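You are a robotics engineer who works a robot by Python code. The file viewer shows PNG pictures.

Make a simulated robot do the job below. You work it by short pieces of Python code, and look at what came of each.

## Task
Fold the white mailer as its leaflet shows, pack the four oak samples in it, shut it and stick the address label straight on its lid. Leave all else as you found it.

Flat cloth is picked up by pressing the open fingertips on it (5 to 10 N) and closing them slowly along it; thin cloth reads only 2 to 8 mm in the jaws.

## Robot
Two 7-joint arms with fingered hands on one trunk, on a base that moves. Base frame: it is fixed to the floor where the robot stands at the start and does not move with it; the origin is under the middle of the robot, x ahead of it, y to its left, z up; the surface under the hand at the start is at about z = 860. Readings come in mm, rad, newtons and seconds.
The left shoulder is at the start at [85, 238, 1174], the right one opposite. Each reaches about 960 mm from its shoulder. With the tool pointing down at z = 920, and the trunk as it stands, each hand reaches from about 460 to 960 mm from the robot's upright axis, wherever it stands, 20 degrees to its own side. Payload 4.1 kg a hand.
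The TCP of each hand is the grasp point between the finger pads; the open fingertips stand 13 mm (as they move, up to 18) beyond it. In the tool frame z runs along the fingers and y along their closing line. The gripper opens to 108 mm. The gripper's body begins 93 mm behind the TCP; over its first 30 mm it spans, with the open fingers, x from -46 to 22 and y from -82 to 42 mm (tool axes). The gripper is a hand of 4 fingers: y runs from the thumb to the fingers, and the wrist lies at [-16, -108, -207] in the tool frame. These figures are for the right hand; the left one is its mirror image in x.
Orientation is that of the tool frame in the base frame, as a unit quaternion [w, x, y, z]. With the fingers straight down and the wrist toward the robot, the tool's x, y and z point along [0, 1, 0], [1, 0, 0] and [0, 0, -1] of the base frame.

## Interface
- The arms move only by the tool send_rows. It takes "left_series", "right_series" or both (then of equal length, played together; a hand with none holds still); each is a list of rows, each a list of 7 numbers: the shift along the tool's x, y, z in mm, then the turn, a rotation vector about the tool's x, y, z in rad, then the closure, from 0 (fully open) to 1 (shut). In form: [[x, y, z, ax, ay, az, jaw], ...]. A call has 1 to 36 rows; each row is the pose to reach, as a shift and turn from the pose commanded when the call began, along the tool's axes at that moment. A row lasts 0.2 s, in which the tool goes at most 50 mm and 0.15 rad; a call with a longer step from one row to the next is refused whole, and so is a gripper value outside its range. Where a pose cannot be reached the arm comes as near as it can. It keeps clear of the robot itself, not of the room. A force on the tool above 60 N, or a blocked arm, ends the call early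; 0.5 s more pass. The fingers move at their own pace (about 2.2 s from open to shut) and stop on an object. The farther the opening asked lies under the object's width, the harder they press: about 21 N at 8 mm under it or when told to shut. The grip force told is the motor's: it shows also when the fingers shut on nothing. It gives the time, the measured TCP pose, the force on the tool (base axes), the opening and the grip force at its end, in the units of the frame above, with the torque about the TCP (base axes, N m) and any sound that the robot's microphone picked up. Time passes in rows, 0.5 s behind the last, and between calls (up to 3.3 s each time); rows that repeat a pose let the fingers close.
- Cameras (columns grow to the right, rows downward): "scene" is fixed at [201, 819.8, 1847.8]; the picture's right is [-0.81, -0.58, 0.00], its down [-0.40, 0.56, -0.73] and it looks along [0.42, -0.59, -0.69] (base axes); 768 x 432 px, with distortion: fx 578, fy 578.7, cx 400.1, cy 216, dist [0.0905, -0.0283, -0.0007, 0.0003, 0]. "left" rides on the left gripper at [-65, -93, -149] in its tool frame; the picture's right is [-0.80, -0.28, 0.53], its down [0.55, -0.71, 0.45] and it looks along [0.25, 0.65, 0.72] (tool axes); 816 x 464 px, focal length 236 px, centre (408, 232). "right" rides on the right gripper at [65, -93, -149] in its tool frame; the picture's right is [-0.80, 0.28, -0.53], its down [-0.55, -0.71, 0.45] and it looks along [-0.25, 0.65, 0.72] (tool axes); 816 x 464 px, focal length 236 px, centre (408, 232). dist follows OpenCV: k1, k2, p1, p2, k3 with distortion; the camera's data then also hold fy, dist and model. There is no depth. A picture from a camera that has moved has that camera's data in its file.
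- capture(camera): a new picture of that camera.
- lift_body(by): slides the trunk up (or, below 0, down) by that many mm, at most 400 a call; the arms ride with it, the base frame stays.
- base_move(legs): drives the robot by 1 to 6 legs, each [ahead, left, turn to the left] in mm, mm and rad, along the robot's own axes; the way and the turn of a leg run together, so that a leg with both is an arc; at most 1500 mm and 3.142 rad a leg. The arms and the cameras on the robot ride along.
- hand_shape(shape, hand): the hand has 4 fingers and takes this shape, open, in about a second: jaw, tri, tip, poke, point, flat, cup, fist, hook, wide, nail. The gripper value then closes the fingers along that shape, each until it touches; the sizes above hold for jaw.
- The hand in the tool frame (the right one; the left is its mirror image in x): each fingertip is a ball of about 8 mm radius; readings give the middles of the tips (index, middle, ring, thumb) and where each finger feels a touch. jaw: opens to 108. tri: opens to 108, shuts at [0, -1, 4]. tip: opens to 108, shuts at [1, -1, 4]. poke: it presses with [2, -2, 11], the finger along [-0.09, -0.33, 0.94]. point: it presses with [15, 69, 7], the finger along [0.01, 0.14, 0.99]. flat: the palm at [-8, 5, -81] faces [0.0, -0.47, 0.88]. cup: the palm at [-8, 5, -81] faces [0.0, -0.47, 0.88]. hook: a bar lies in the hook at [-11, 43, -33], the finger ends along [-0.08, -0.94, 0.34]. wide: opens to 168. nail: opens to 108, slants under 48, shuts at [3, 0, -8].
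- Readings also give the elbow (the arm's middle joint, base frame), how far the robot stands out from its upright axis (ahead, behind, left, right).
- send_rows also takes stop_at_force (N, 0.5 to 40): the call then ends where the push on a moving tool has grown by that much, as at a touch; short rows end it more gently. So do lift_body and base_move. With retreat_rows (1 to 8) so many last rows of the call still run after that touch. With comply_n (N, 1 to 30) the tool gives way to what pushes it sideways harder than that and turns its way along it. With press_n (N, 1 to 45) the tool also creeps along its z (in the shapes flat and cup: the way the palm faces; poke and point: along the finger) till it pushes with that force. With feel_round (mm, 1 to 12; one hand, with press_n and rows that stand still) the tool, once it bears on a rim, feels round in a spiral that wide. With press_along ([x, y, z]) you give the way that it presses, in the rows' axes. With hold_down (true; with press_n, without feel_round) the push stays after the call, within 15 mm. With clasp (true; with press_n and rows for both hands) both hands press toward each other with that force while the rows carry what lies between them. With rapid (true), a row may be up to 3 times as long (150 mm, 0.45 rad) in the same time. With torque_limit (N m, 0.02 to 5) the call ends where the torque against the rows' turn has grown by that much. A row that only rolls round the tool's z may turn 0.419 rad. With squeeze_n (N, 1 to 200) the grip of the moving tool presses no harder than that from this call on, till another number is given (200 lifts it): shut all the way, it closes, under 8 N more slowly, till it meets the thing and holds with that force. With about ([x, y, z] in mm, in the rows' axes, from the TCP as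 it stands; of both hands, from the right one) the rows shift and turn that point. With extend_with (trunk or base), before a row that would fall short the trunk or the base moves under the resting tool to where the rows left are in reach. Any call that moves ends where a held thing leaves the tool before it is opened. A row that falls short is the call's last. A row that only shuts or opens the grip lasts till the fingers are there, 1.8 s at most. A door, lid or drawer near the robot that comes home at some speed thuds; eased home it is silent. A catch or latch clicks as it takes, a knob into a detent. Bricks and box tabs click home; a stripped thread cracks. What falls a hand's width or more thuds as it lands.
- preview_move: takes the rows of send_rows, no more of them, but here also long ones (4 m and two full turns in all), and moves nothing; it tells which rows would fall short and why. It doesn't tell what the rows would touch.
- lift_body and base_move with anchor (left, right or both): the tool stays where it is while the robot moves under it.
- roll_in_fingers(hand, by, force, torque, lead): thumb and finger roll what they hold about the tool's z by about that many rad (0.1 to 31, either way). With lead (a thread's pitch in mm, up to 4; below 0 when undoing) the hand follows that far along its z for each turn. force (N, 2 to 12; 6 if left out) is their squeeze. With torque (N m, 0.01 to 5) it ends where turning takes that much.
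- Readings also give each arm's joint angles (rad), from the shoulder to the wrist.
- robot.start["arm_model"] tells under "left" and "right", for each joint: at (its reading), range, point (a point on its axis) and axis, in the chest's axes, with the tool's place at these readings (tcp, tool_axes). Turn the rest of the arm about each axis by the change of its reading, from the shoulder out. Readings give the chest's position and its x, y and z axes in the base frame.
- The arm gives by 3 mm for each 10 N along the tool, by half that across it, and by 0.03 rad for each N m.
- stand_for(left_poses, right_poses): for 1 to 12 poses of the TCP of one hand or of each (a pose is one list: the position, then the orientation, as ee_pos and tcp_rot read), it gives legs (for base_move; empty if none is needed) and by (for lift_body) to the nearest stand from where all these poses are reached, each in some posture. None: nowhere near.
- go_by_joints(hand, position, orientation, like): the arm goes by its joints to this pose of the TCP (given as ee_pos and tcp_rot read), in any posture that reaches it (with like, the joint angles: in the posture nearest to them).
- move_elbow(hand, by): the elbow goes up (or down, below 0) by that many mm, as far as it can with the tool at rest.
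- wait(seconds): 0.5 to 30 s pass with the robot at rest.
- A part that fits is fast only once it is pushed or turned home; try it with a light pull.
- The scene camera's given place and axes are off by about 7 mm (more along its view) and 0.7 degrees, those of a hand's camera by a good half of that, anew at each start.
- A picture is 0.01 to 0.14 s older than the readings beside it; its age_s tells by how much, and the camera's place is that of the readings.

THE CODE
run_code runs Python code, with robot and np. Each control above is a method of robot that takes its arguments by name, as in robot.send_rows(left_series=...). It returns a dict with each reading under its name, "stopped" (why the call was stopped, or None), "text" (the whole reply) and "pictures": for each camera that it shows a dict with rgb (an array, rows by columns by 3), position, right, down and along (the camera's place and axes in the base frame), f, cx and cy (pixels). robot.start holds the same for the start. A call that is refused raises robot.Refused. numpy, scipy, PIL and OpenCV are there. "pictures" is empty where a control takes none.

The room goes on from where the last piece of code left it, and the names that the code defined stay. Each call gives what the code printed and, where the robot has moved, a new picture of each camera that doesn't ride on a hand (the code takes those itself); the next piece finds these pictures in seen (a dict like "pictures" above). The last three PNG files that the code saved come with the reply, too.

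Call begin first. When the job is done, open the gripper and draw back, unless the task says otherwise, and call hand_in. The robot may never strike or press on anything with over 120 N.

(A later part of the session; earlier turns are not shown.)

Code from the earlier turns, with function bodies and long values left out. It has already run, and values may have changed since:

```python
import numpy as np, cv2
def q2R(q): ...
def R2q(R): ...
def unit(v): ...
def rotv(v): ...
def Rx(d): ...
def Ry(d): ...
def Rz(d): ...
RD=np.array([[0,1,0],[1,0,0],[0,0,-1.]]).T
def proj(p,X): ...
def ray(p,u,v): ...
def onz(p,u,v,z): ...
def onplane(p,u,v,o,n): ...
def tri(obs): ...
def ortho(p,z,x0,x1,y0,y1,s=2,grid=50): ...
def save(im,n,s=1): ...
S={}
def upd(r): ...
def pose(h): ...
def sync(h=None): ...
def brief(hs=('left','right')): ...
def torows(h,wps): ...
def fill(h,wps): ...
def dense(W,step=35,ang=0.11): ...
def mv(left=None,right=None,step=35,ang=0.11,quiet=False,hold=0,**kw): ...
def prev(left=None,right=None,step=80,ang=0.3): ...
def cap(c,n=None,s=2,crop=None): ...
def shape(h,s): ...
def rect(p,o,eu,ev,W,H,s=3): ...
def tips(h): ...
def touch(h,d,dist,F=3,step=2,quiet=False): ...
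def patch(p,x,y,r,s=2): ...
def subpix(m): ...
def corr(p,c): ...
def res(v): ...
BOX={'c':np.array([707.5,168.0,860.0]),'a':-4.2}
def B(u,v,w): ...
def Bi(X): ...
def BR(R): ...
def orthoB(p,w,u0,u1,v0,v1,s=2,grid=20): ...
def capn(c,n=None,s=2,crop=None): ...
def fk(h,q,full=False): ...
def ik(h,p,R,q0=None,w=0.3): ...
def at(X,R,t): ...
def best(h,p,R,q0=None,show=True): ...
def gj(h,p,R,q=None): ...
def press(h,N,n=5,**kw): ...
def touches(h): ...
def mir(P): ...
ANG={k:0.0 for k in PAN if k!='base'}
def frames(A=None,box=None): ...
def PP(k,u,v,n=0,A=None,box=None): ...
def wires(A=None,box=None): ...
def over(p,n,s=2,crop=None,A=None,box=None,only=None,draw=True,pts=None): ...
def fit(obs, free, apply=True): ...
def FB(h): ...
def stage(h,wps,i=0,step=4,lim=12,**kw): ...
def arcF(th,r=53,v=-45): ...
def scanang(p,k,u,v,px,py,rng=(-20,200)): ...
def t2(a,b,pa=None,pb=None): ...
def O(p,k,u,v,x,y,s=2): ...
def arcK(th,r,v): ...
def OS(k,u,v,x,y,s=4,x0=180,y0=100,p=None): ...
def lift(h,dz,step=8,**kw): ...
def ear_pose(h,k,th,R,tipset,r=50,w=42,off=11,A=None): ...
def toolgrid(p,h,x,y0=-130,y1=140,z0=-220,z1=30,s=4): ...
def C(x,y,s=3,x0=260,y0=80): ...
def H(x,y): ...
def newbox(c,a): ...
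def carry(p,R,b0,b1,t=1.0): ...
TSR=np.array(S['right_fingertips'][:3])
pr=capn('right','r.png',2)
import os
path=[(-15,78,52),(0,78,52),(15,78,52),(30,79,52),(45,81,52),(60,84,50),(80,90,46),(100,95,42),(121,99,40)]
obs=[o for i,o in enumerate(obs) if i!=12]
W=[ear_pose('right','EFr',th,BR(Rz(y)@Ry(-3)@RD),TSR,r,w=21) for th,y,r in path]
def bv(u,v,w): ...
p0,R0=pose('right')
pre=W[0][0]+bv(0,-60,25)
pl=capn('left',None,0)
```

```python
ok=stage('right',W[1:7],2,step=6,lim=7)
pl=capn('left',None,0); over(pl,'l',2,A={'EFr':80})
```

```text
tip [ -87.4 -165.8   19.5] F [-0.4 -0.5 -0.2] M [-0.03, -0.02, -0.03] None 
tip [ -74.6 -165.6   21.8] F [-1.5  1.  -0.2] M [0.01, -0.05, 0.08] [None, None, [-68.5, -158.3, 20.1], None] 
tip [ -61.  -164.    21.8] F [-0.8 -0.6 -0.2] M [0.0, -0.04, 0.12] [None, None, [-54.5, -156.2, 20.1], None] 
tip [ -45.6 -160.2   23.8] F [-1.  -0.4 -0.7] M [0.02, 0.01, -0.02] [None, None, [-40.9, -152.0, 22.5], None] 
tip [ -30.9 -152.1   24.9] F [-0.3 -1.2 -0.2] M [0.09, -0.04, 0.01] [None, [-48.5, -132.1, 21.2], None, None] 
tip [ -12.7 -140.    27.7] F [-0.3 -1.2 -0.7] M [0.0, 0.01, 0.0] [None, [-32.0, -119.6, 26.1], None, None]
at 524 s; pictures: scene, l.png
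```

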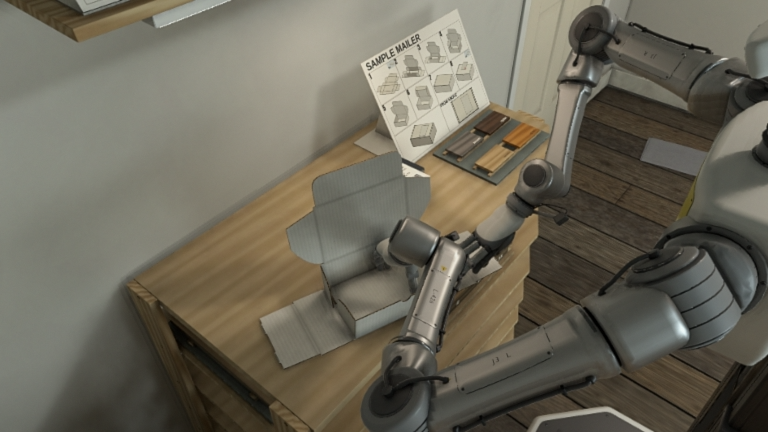

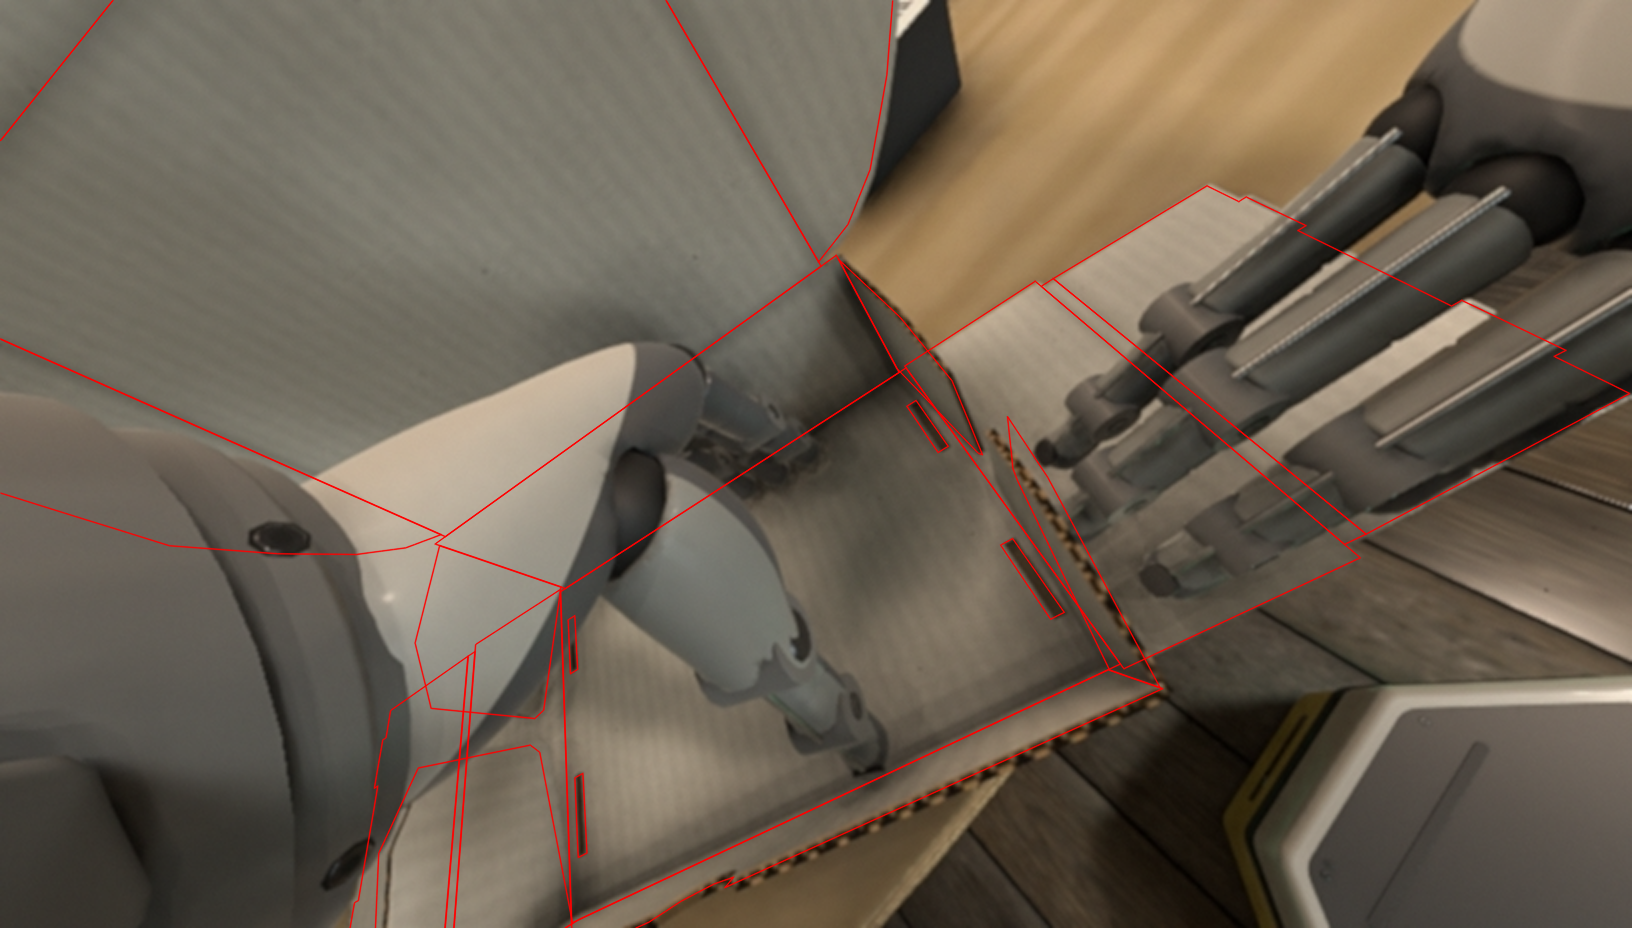

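```python
ok=stage('right',W[7:],1,step=5,lim=7)
pl=capn('left',None,0); over(pl,'l0',2,A={'EFr':121})
upd(robot.wait(seconds=1.0))
r=mv(right=[W[7],W[6],(W[6][0]+bv(10,-40,15),W[6][1])],step=12)
pl=capn('left',None,0); over(pl,'l',2,A={'EFr':85})
```

```text
tip [ -32.7 -113.2   26.3] F [ 0.3 -0.5 -0.6] M [0.05, -0.07, -0.02] [None, [-38.0, -104.4, 25.6], None, None] 
tip [-31.  -97.2  23.5] F [ 0.1  0.  -0.1] M [0.02, 0.02, -0.09] [None, [-36.8, -89.5, 24.8], None, None] 
right p [525.3 -64.7 873. ] F [0.0, -0.1, -0.3] M [0.01, 0.01, 0.01] w 0.0 g 0.1 cmd-err [ 0.6 -0.2  0.1] 0.001
  | left_touch: [-, [14.8, 64.8, 11.8], -, -] / right joints allow a turn about the tool's z of: [1.92, -5.411]
at 531 s; pictures: scene, l0.png, l.png
```

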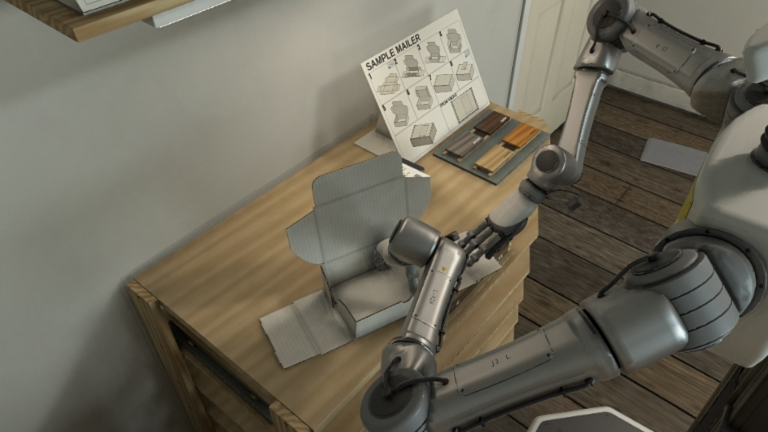

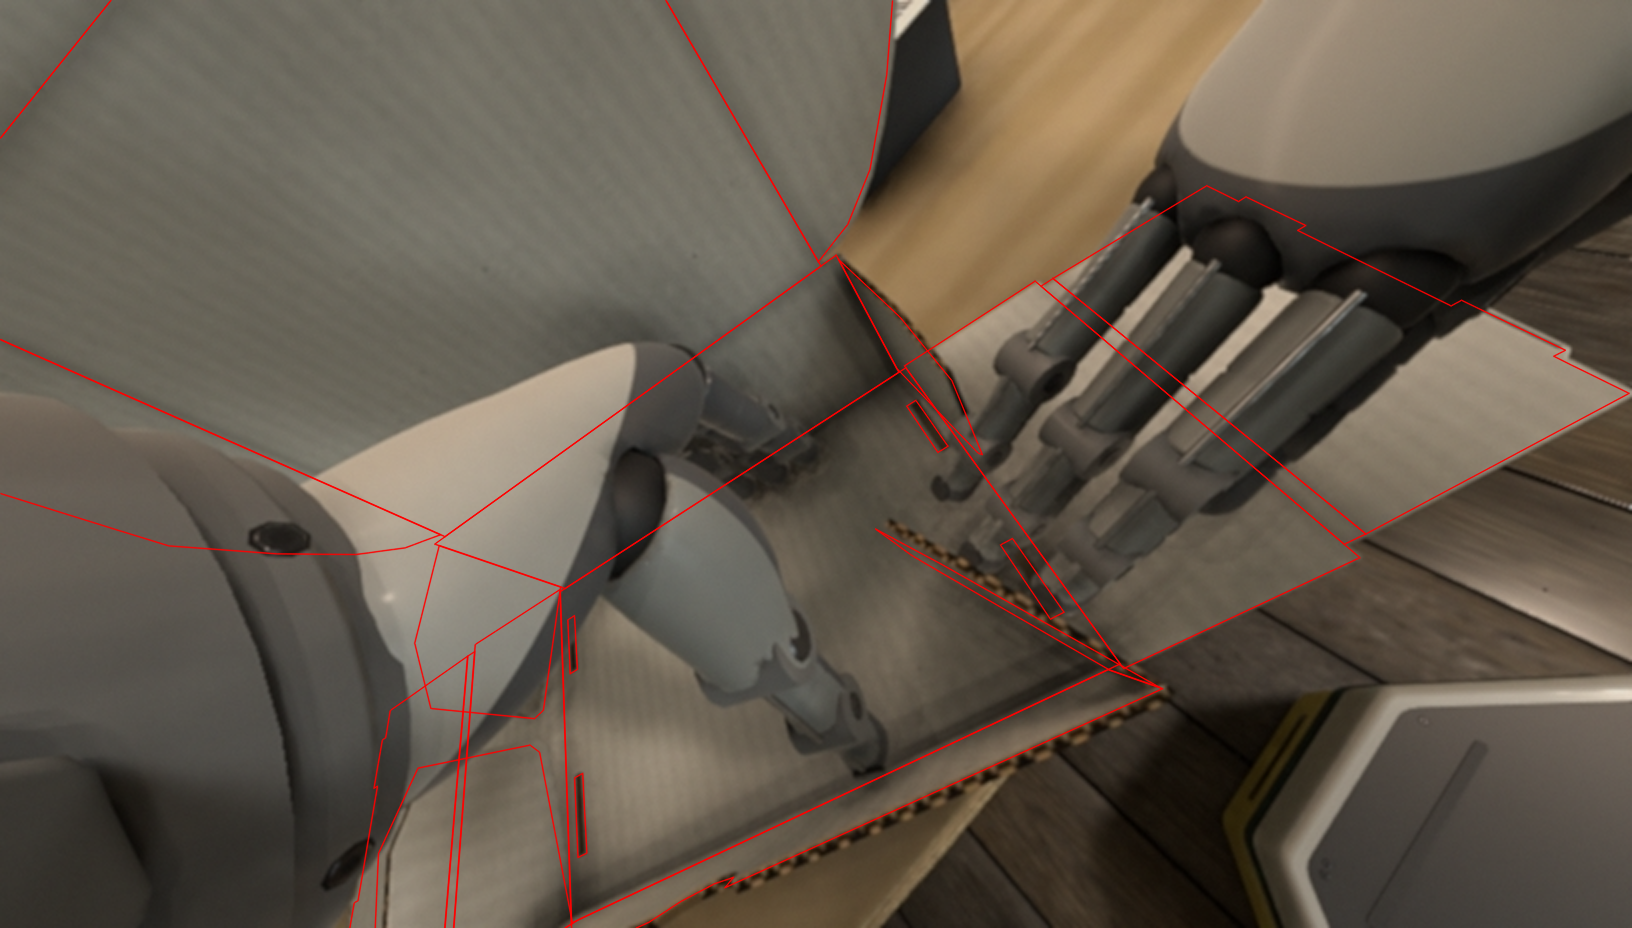

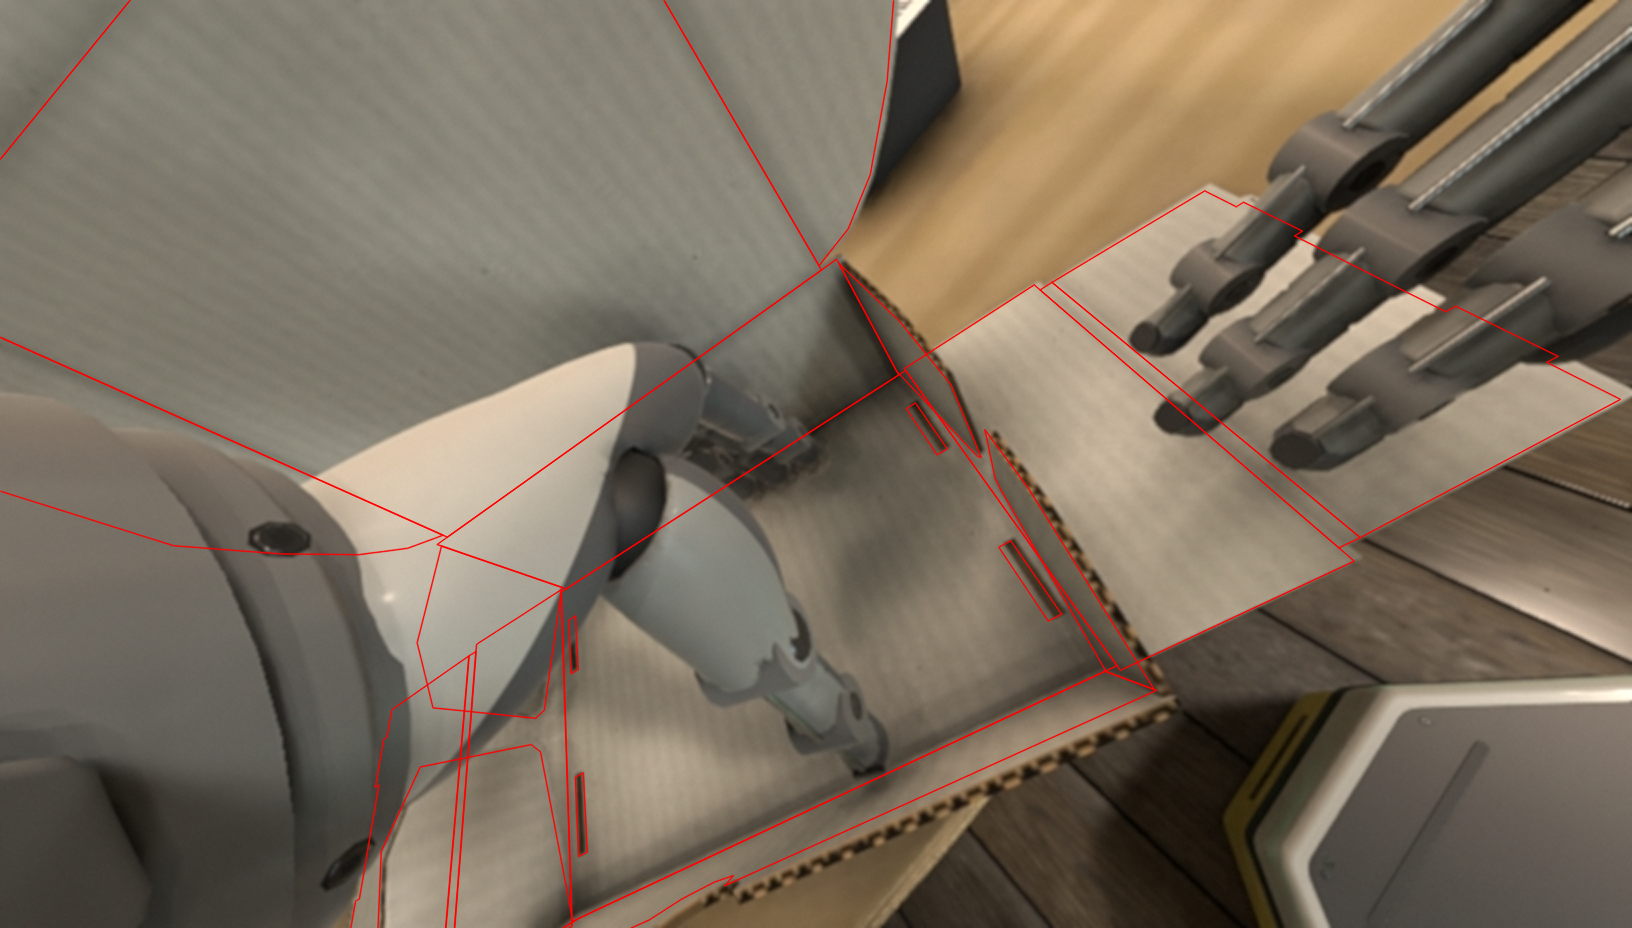

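```python
ANG['EFr']=84; ANG['F']=82
print('flat tips',S['right_fingertips'])
r=lift('left',14)
sync('left')
RL=BR(Ry(-1)@RD)
r=mv(left=[(B(-3,-20,32),RL,0.3),(B(-3,35,30),RL,0.3)],step=15,hold=3)
print(S['left_fingertips'], np.round(Bi(tips('left'))))
pl=capn('left',None,0); over(pl,'l',2)
pr2=capn('right','r',2)
```

```text
flat tips [[12.4, 104.3, -26.5], [-11.4, 115.1, -20.9], [-35.3, 104.8, -25.7], [14.0, 53.5, -29.6]]
left p [692.9 208.7 888.7] F [0.7, 0.6, -0.2] M [-0.02, 0.0, -0.01] w 76.7 g 0.1 cmd-err [ 0.1 -0.8  1.3] 0.001
  | left joints allow a turn about the tool's z of: [3.84, -2.094]
[[-8.7, 45.2, 3.1], [9.9, 44.8, 3.7], [27.3, 46.3, -0.9], [4.9, -45.2, 4.0]] [[ 42.  27.  26.]
 [ 41.  46.  26.]
 [ 43.  63.  30.]
 [-49.  41.  24.]]
at 534 s; pictures: scene, l.png, r.png
```

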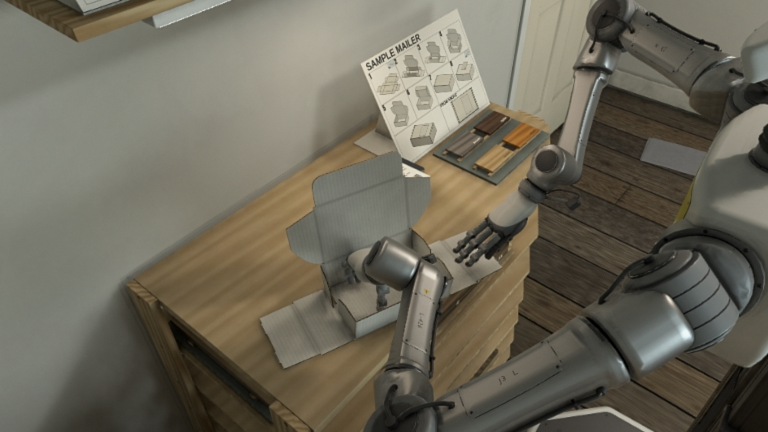

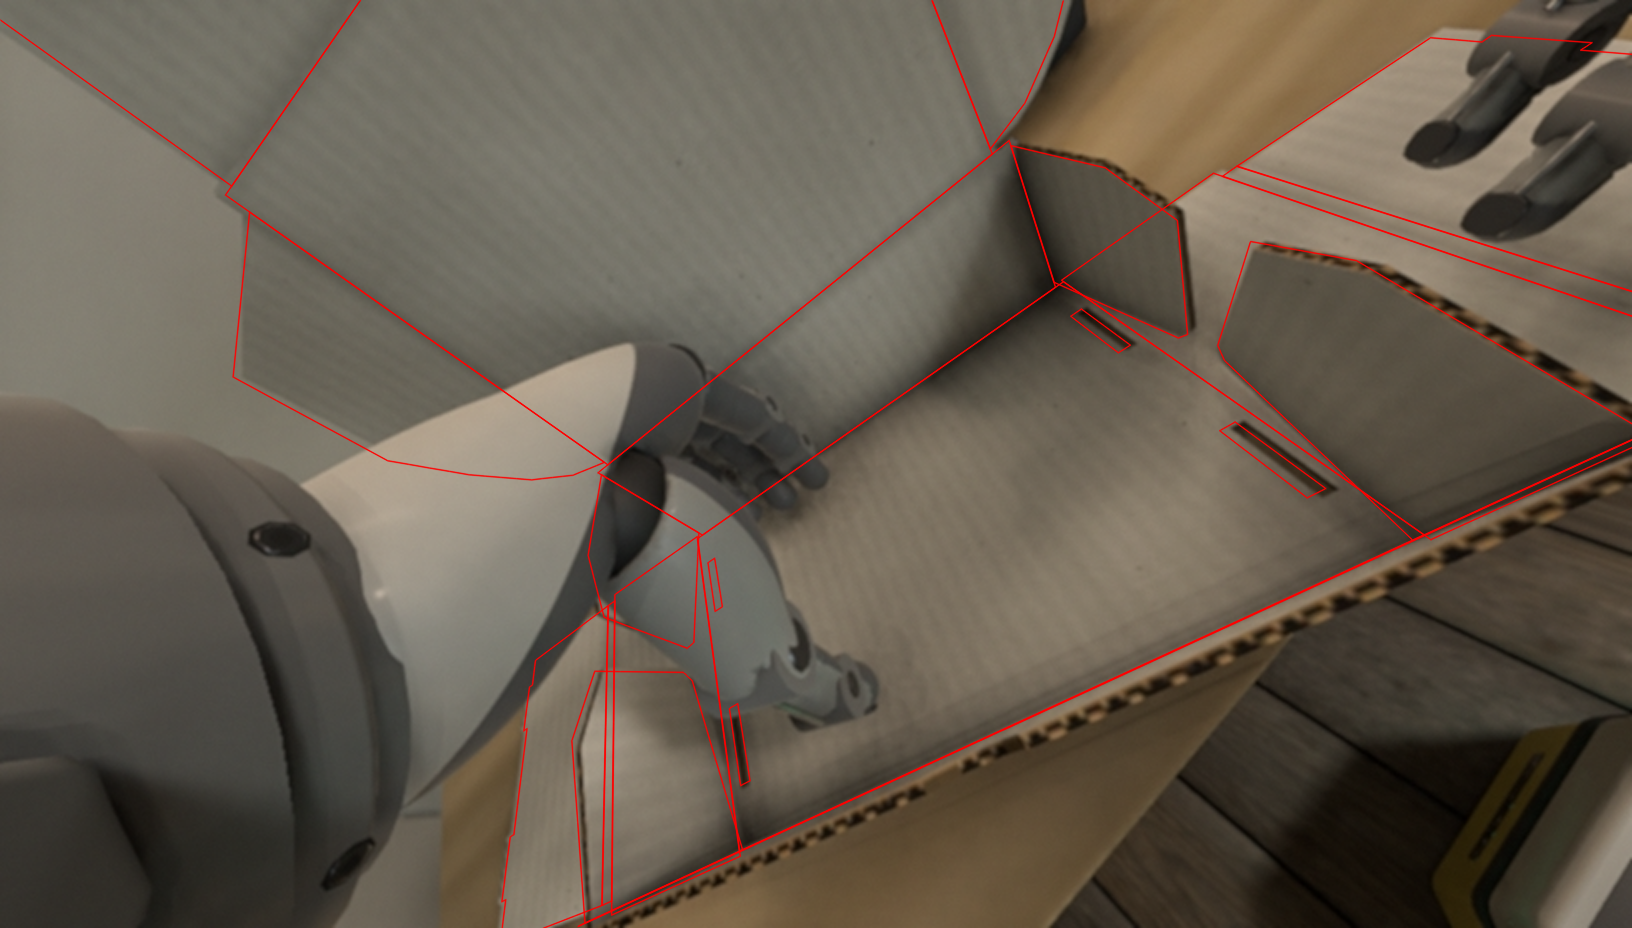

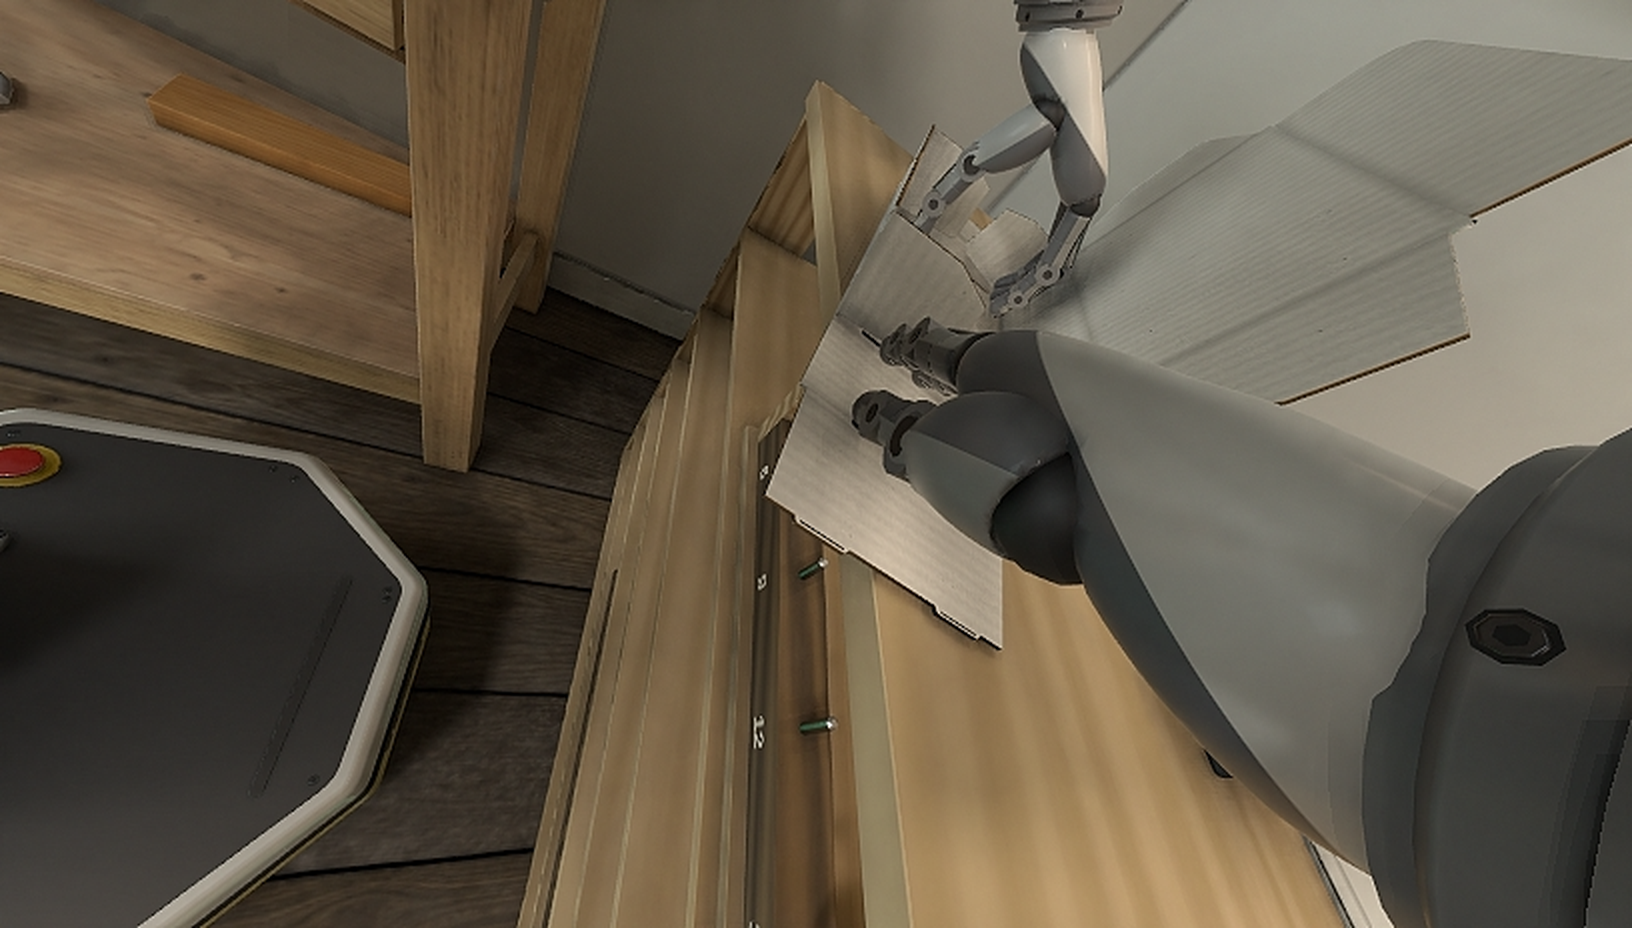

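```python
r=mv(left=[(B(-3,35,18),BR(RD),0.3)],step=6,quiet=True)
r=press('left',18,6,hold_down=True)
print(np.round(Bi(tips('left')),1),touches('left'))
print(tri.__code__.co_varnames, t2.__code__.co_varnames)
try:
    print(t2(pr,(775,528),pr2,(826,563)), t2(pr,(807,679),pr2,(835,723)))
except Exception as e: print(e)
tM=np.array([-11.4,115.1,-20.9])
def Spose(th,r,u,R,t,s=-1,off=11):
    a=np.radians(th); d=np.array([0,s*np.cos(a),np.sin(a)]); n=np.array([0,s*np.sin(a),-np.cos(a)])
    X=np.array([u,s*116,2.7])+r*d+off*n
    return at(B(*X),R,t)
RF=BR(Rz(88)@Ry(-38)@RD)
w0=at(B(-62,-300,40),RF,tM); w1=at(B(-62,-295,-16),RF,tM); w2=at(B(-62,-232,-16),RF,tM)
WS=[Spose(th,r_,u,RF,tM) for th,r_,u in [(0,118,-62),(10,118,-60),(20,118,-52),(35,118,-40),(50,118,-25),(65,115,-12),(80,112,-5),(90,112,0)]]
for p,R in [w0,w1,w2]+WS: print(np.round(p), [np.round(p+R@np.array(t)) for t in [(-35,105,-26),(14,53,-30),(65,-93,-149),(-16,-108,-207)]])
r=prev(right=[w0,w1,w2]+WS)
```

```text
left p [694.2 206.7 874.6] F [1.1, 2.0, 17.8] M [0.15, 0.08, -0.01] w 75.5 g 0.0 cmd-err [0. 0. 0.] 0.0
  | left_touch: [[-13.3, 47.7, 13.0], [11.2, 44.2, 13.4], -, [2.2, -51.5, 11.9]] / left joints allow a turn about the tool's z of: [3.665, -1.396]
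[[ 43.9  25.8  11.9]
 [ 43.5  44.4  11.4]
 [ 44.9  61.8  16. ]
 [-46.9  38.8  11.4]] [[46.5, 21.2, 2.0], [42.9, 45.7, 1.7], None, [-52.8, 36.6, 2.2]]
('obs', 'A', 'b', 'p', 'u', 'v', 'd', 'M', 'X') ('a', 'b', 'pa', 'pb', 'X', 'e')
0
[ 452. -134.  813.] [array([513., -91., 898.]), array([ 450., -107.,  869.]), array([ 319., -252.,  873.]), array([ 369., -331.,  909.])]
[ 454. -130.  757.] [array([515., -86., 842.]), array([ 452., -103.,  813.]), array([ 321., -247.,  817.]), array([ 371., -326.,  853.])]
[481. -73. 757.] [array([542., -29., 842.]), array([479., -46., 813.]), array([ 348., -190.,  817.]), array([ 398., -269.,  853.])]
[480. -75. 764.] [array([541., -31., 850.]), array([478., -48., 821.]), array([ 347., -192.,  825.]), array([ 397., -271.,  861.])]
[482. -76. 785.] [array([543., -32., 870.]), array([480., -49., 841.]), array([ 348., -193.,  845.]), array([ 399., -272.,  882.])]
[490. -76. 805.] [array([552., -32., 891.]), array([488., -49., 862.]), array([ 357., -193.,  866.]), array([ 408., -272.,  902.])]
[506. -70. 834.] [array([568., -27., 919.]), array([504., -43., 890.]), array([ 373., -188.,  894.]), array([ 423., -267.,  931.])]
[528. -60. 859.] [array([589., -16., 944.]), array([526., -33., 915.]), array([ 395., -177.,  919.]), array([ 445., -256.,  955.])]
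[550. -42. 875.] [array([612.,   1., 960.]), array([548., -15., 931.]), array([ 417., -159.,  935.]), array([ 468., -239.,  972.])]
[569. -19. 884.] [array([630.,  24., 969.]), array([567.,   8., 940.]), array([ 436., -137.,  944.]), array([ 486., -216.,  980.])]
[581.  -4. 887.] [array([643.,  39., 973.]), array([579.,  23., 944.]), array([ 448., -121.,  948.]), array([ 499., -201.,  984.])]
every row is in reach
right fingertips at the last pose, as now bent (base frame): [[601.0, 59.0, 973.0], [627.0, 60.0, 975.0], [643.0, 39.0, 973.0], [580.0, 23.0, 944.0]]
at 537 s; pictures: scene
```

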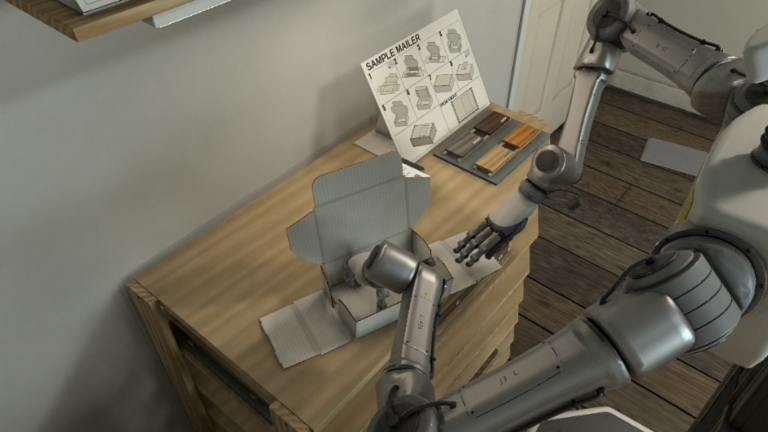

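```python
wm=at(B(-55,-290,70),BR(Rz(88)@Ry(-20)@RD),tM)
r=mv(right=[wm,w0,w1],step=25)
r=mv(right=[w2],step=8,stop_at_force=4)
print(np.round(Bi(tips('right'))),touches('right'))
pl=capn('left',None,0); over(pl,'l',2); pr=capn('right',None,0); over(pr,'r',2,only=['Sr','Ir','Tr','F'])
```

```text
right p [ 454.8 -129.2  756.7] F [0.6, -0.2, -0.3] M [-0.01, -0.03, 0.01] w 0.0 g 0.1 cmd-err [-0.9 -0.7 -0. ] 0.007
  | left_touch: [[-12.2, 47.1, 11.9], [11.3, 44.6, 11.9], -, [1.6, -51.2, 10.8]] / right joints allow a turn about the tool's z of: [2.967, -3.84]
right p [481.3 -74.7 756.3] F [0.7, 0.3, -0.3] M [-0.01, 0.04, 0.01] w 0.0 g 0.2 cmd-err [-0.7  1.8  0.4] 0.008
  | left_touch: [[-13.5, 47.1, 11.8], [11.7, 44.5, 11.8], -, [2.4, -51.8, 10.6]] / right joints allow a turn about the tool's z of: [2.618, -4.538]
[[ -84. -244.  -19.]
 [ -60. -233.  -17.]
 [ -37. -245.  -19.]
 [ -88. -286.  -48.]] None
at 542 s; pictures: scene, l.png, r.png
```

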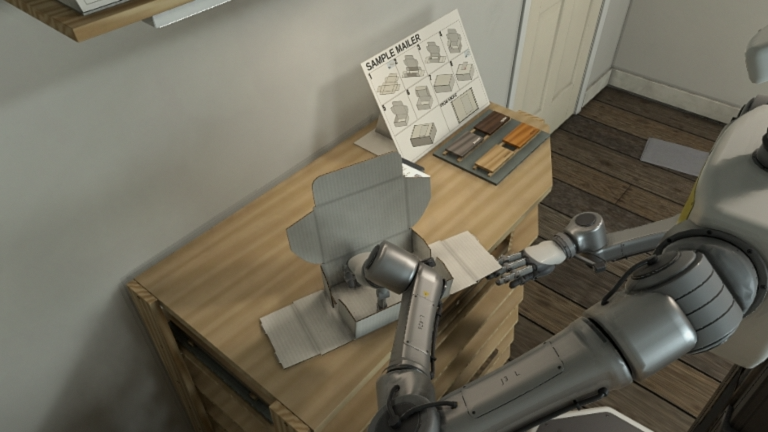

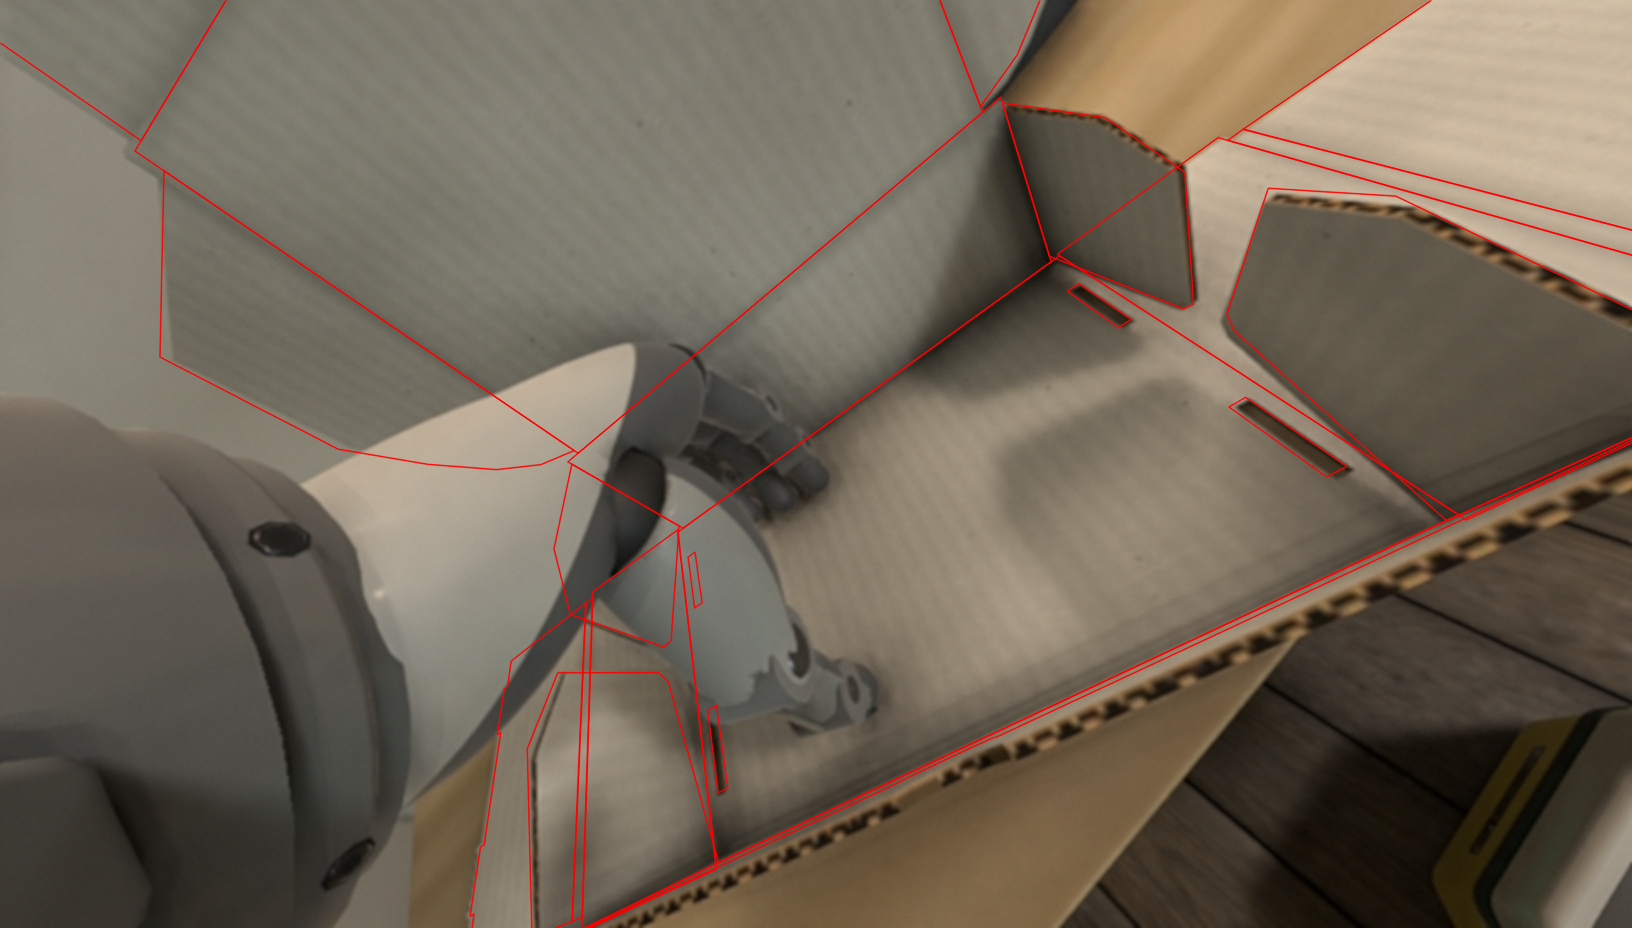

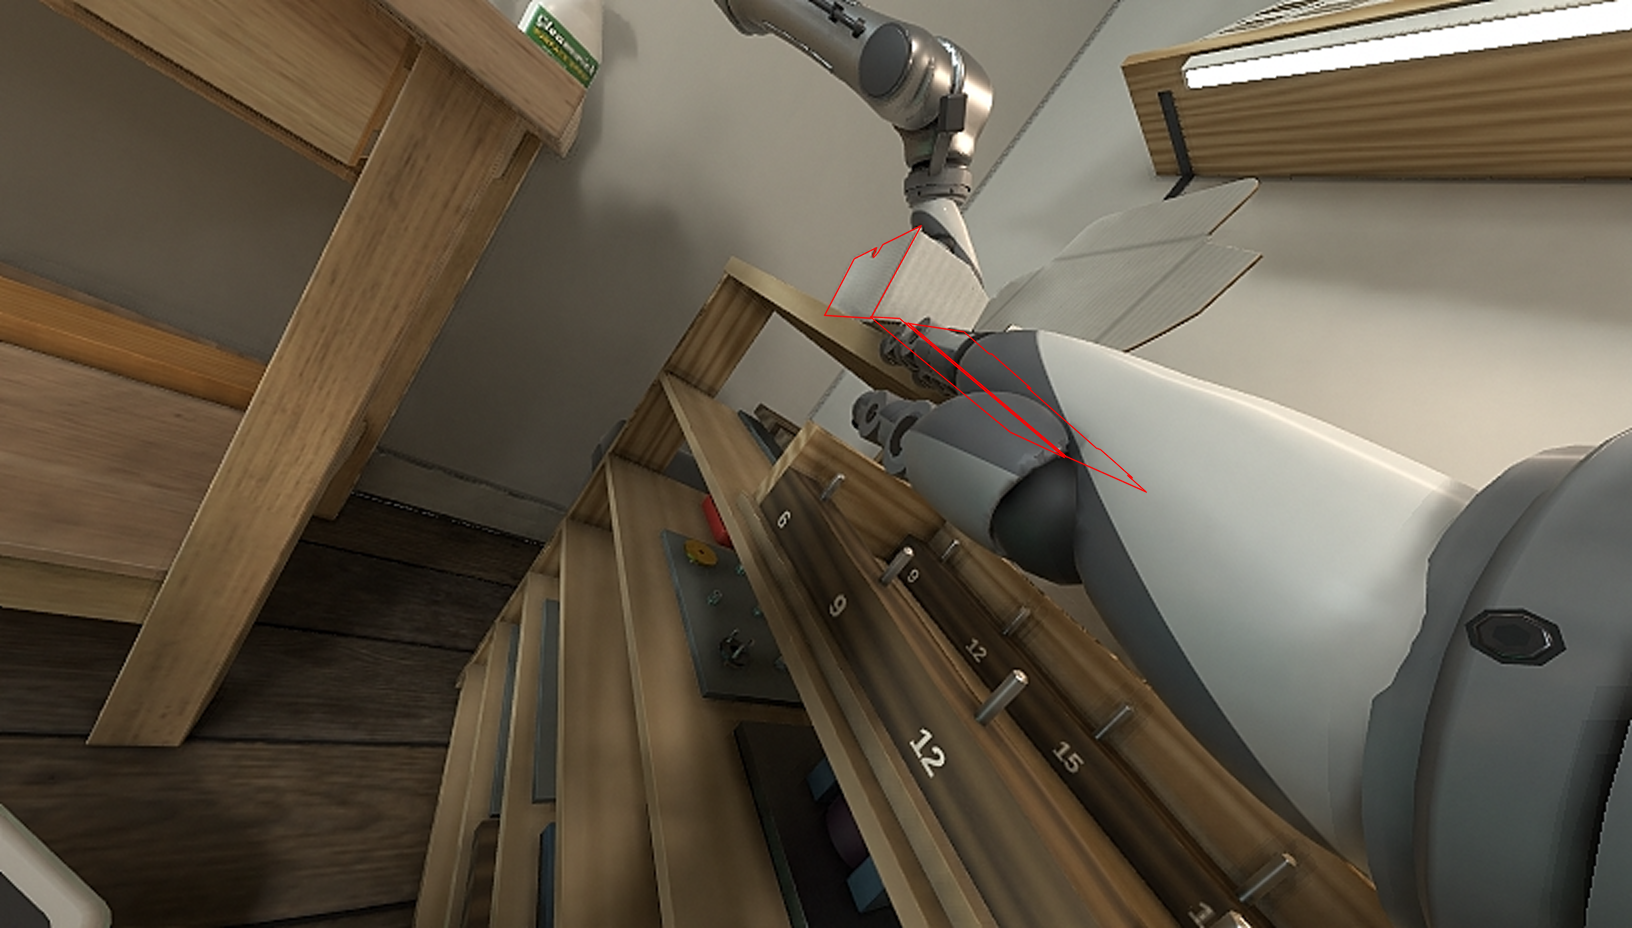

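```python
ok=stage('right',WS[0:6],1,step=7,lim=8)
pl=capn('left',None,0); over(pl,'l',2,A={'Sr':65}); pr=capn('right',None,0); over(pr,'r',2,A={'Sr':65},only=['Sr','Ir','Tr','F'])
```

```text
tip [ -64.3 -234.9   -7.5] F [-0.  -0.1 -1.3] M [0.01, 0.0, -0.01] None 
tip [ -59.1 -233.3   10.8] F [-0.3  0.6  0.2] M [-0.03, 0.01, 0.01] [None, [-63.8, -232.9, 19.3], None, None] 
tip [ -53.  -230.4   31.8] F [-0.6 -0.3 -0.2] M [-0.05, 0.01, -0.01] [None, [-52.1, -226.0, 38.8], None, None] 
tip [ -39.9 -218.9   61.2] F [ 0.1 -1.2 -0.3] M [0.01, -0.01, 0.04] [None, [-43.5, -210.4, 65.6], None, None] 
tip [ -23.5 -198.7   85.8] F [-0.1 -1.   0.2] M [0.07, -0.03, -0.01] [None, [-28.4, -191.5, 90.7], None, None] 
tip [ -10.6 -176.4  101.1] F [-0.7 -0.3  0.2] M [0.03, -0.07, -0.01] [None, [-14.4, -168.3, 105.5], None, None]
at 551 s; pictures: scene, l.png, r.png
```

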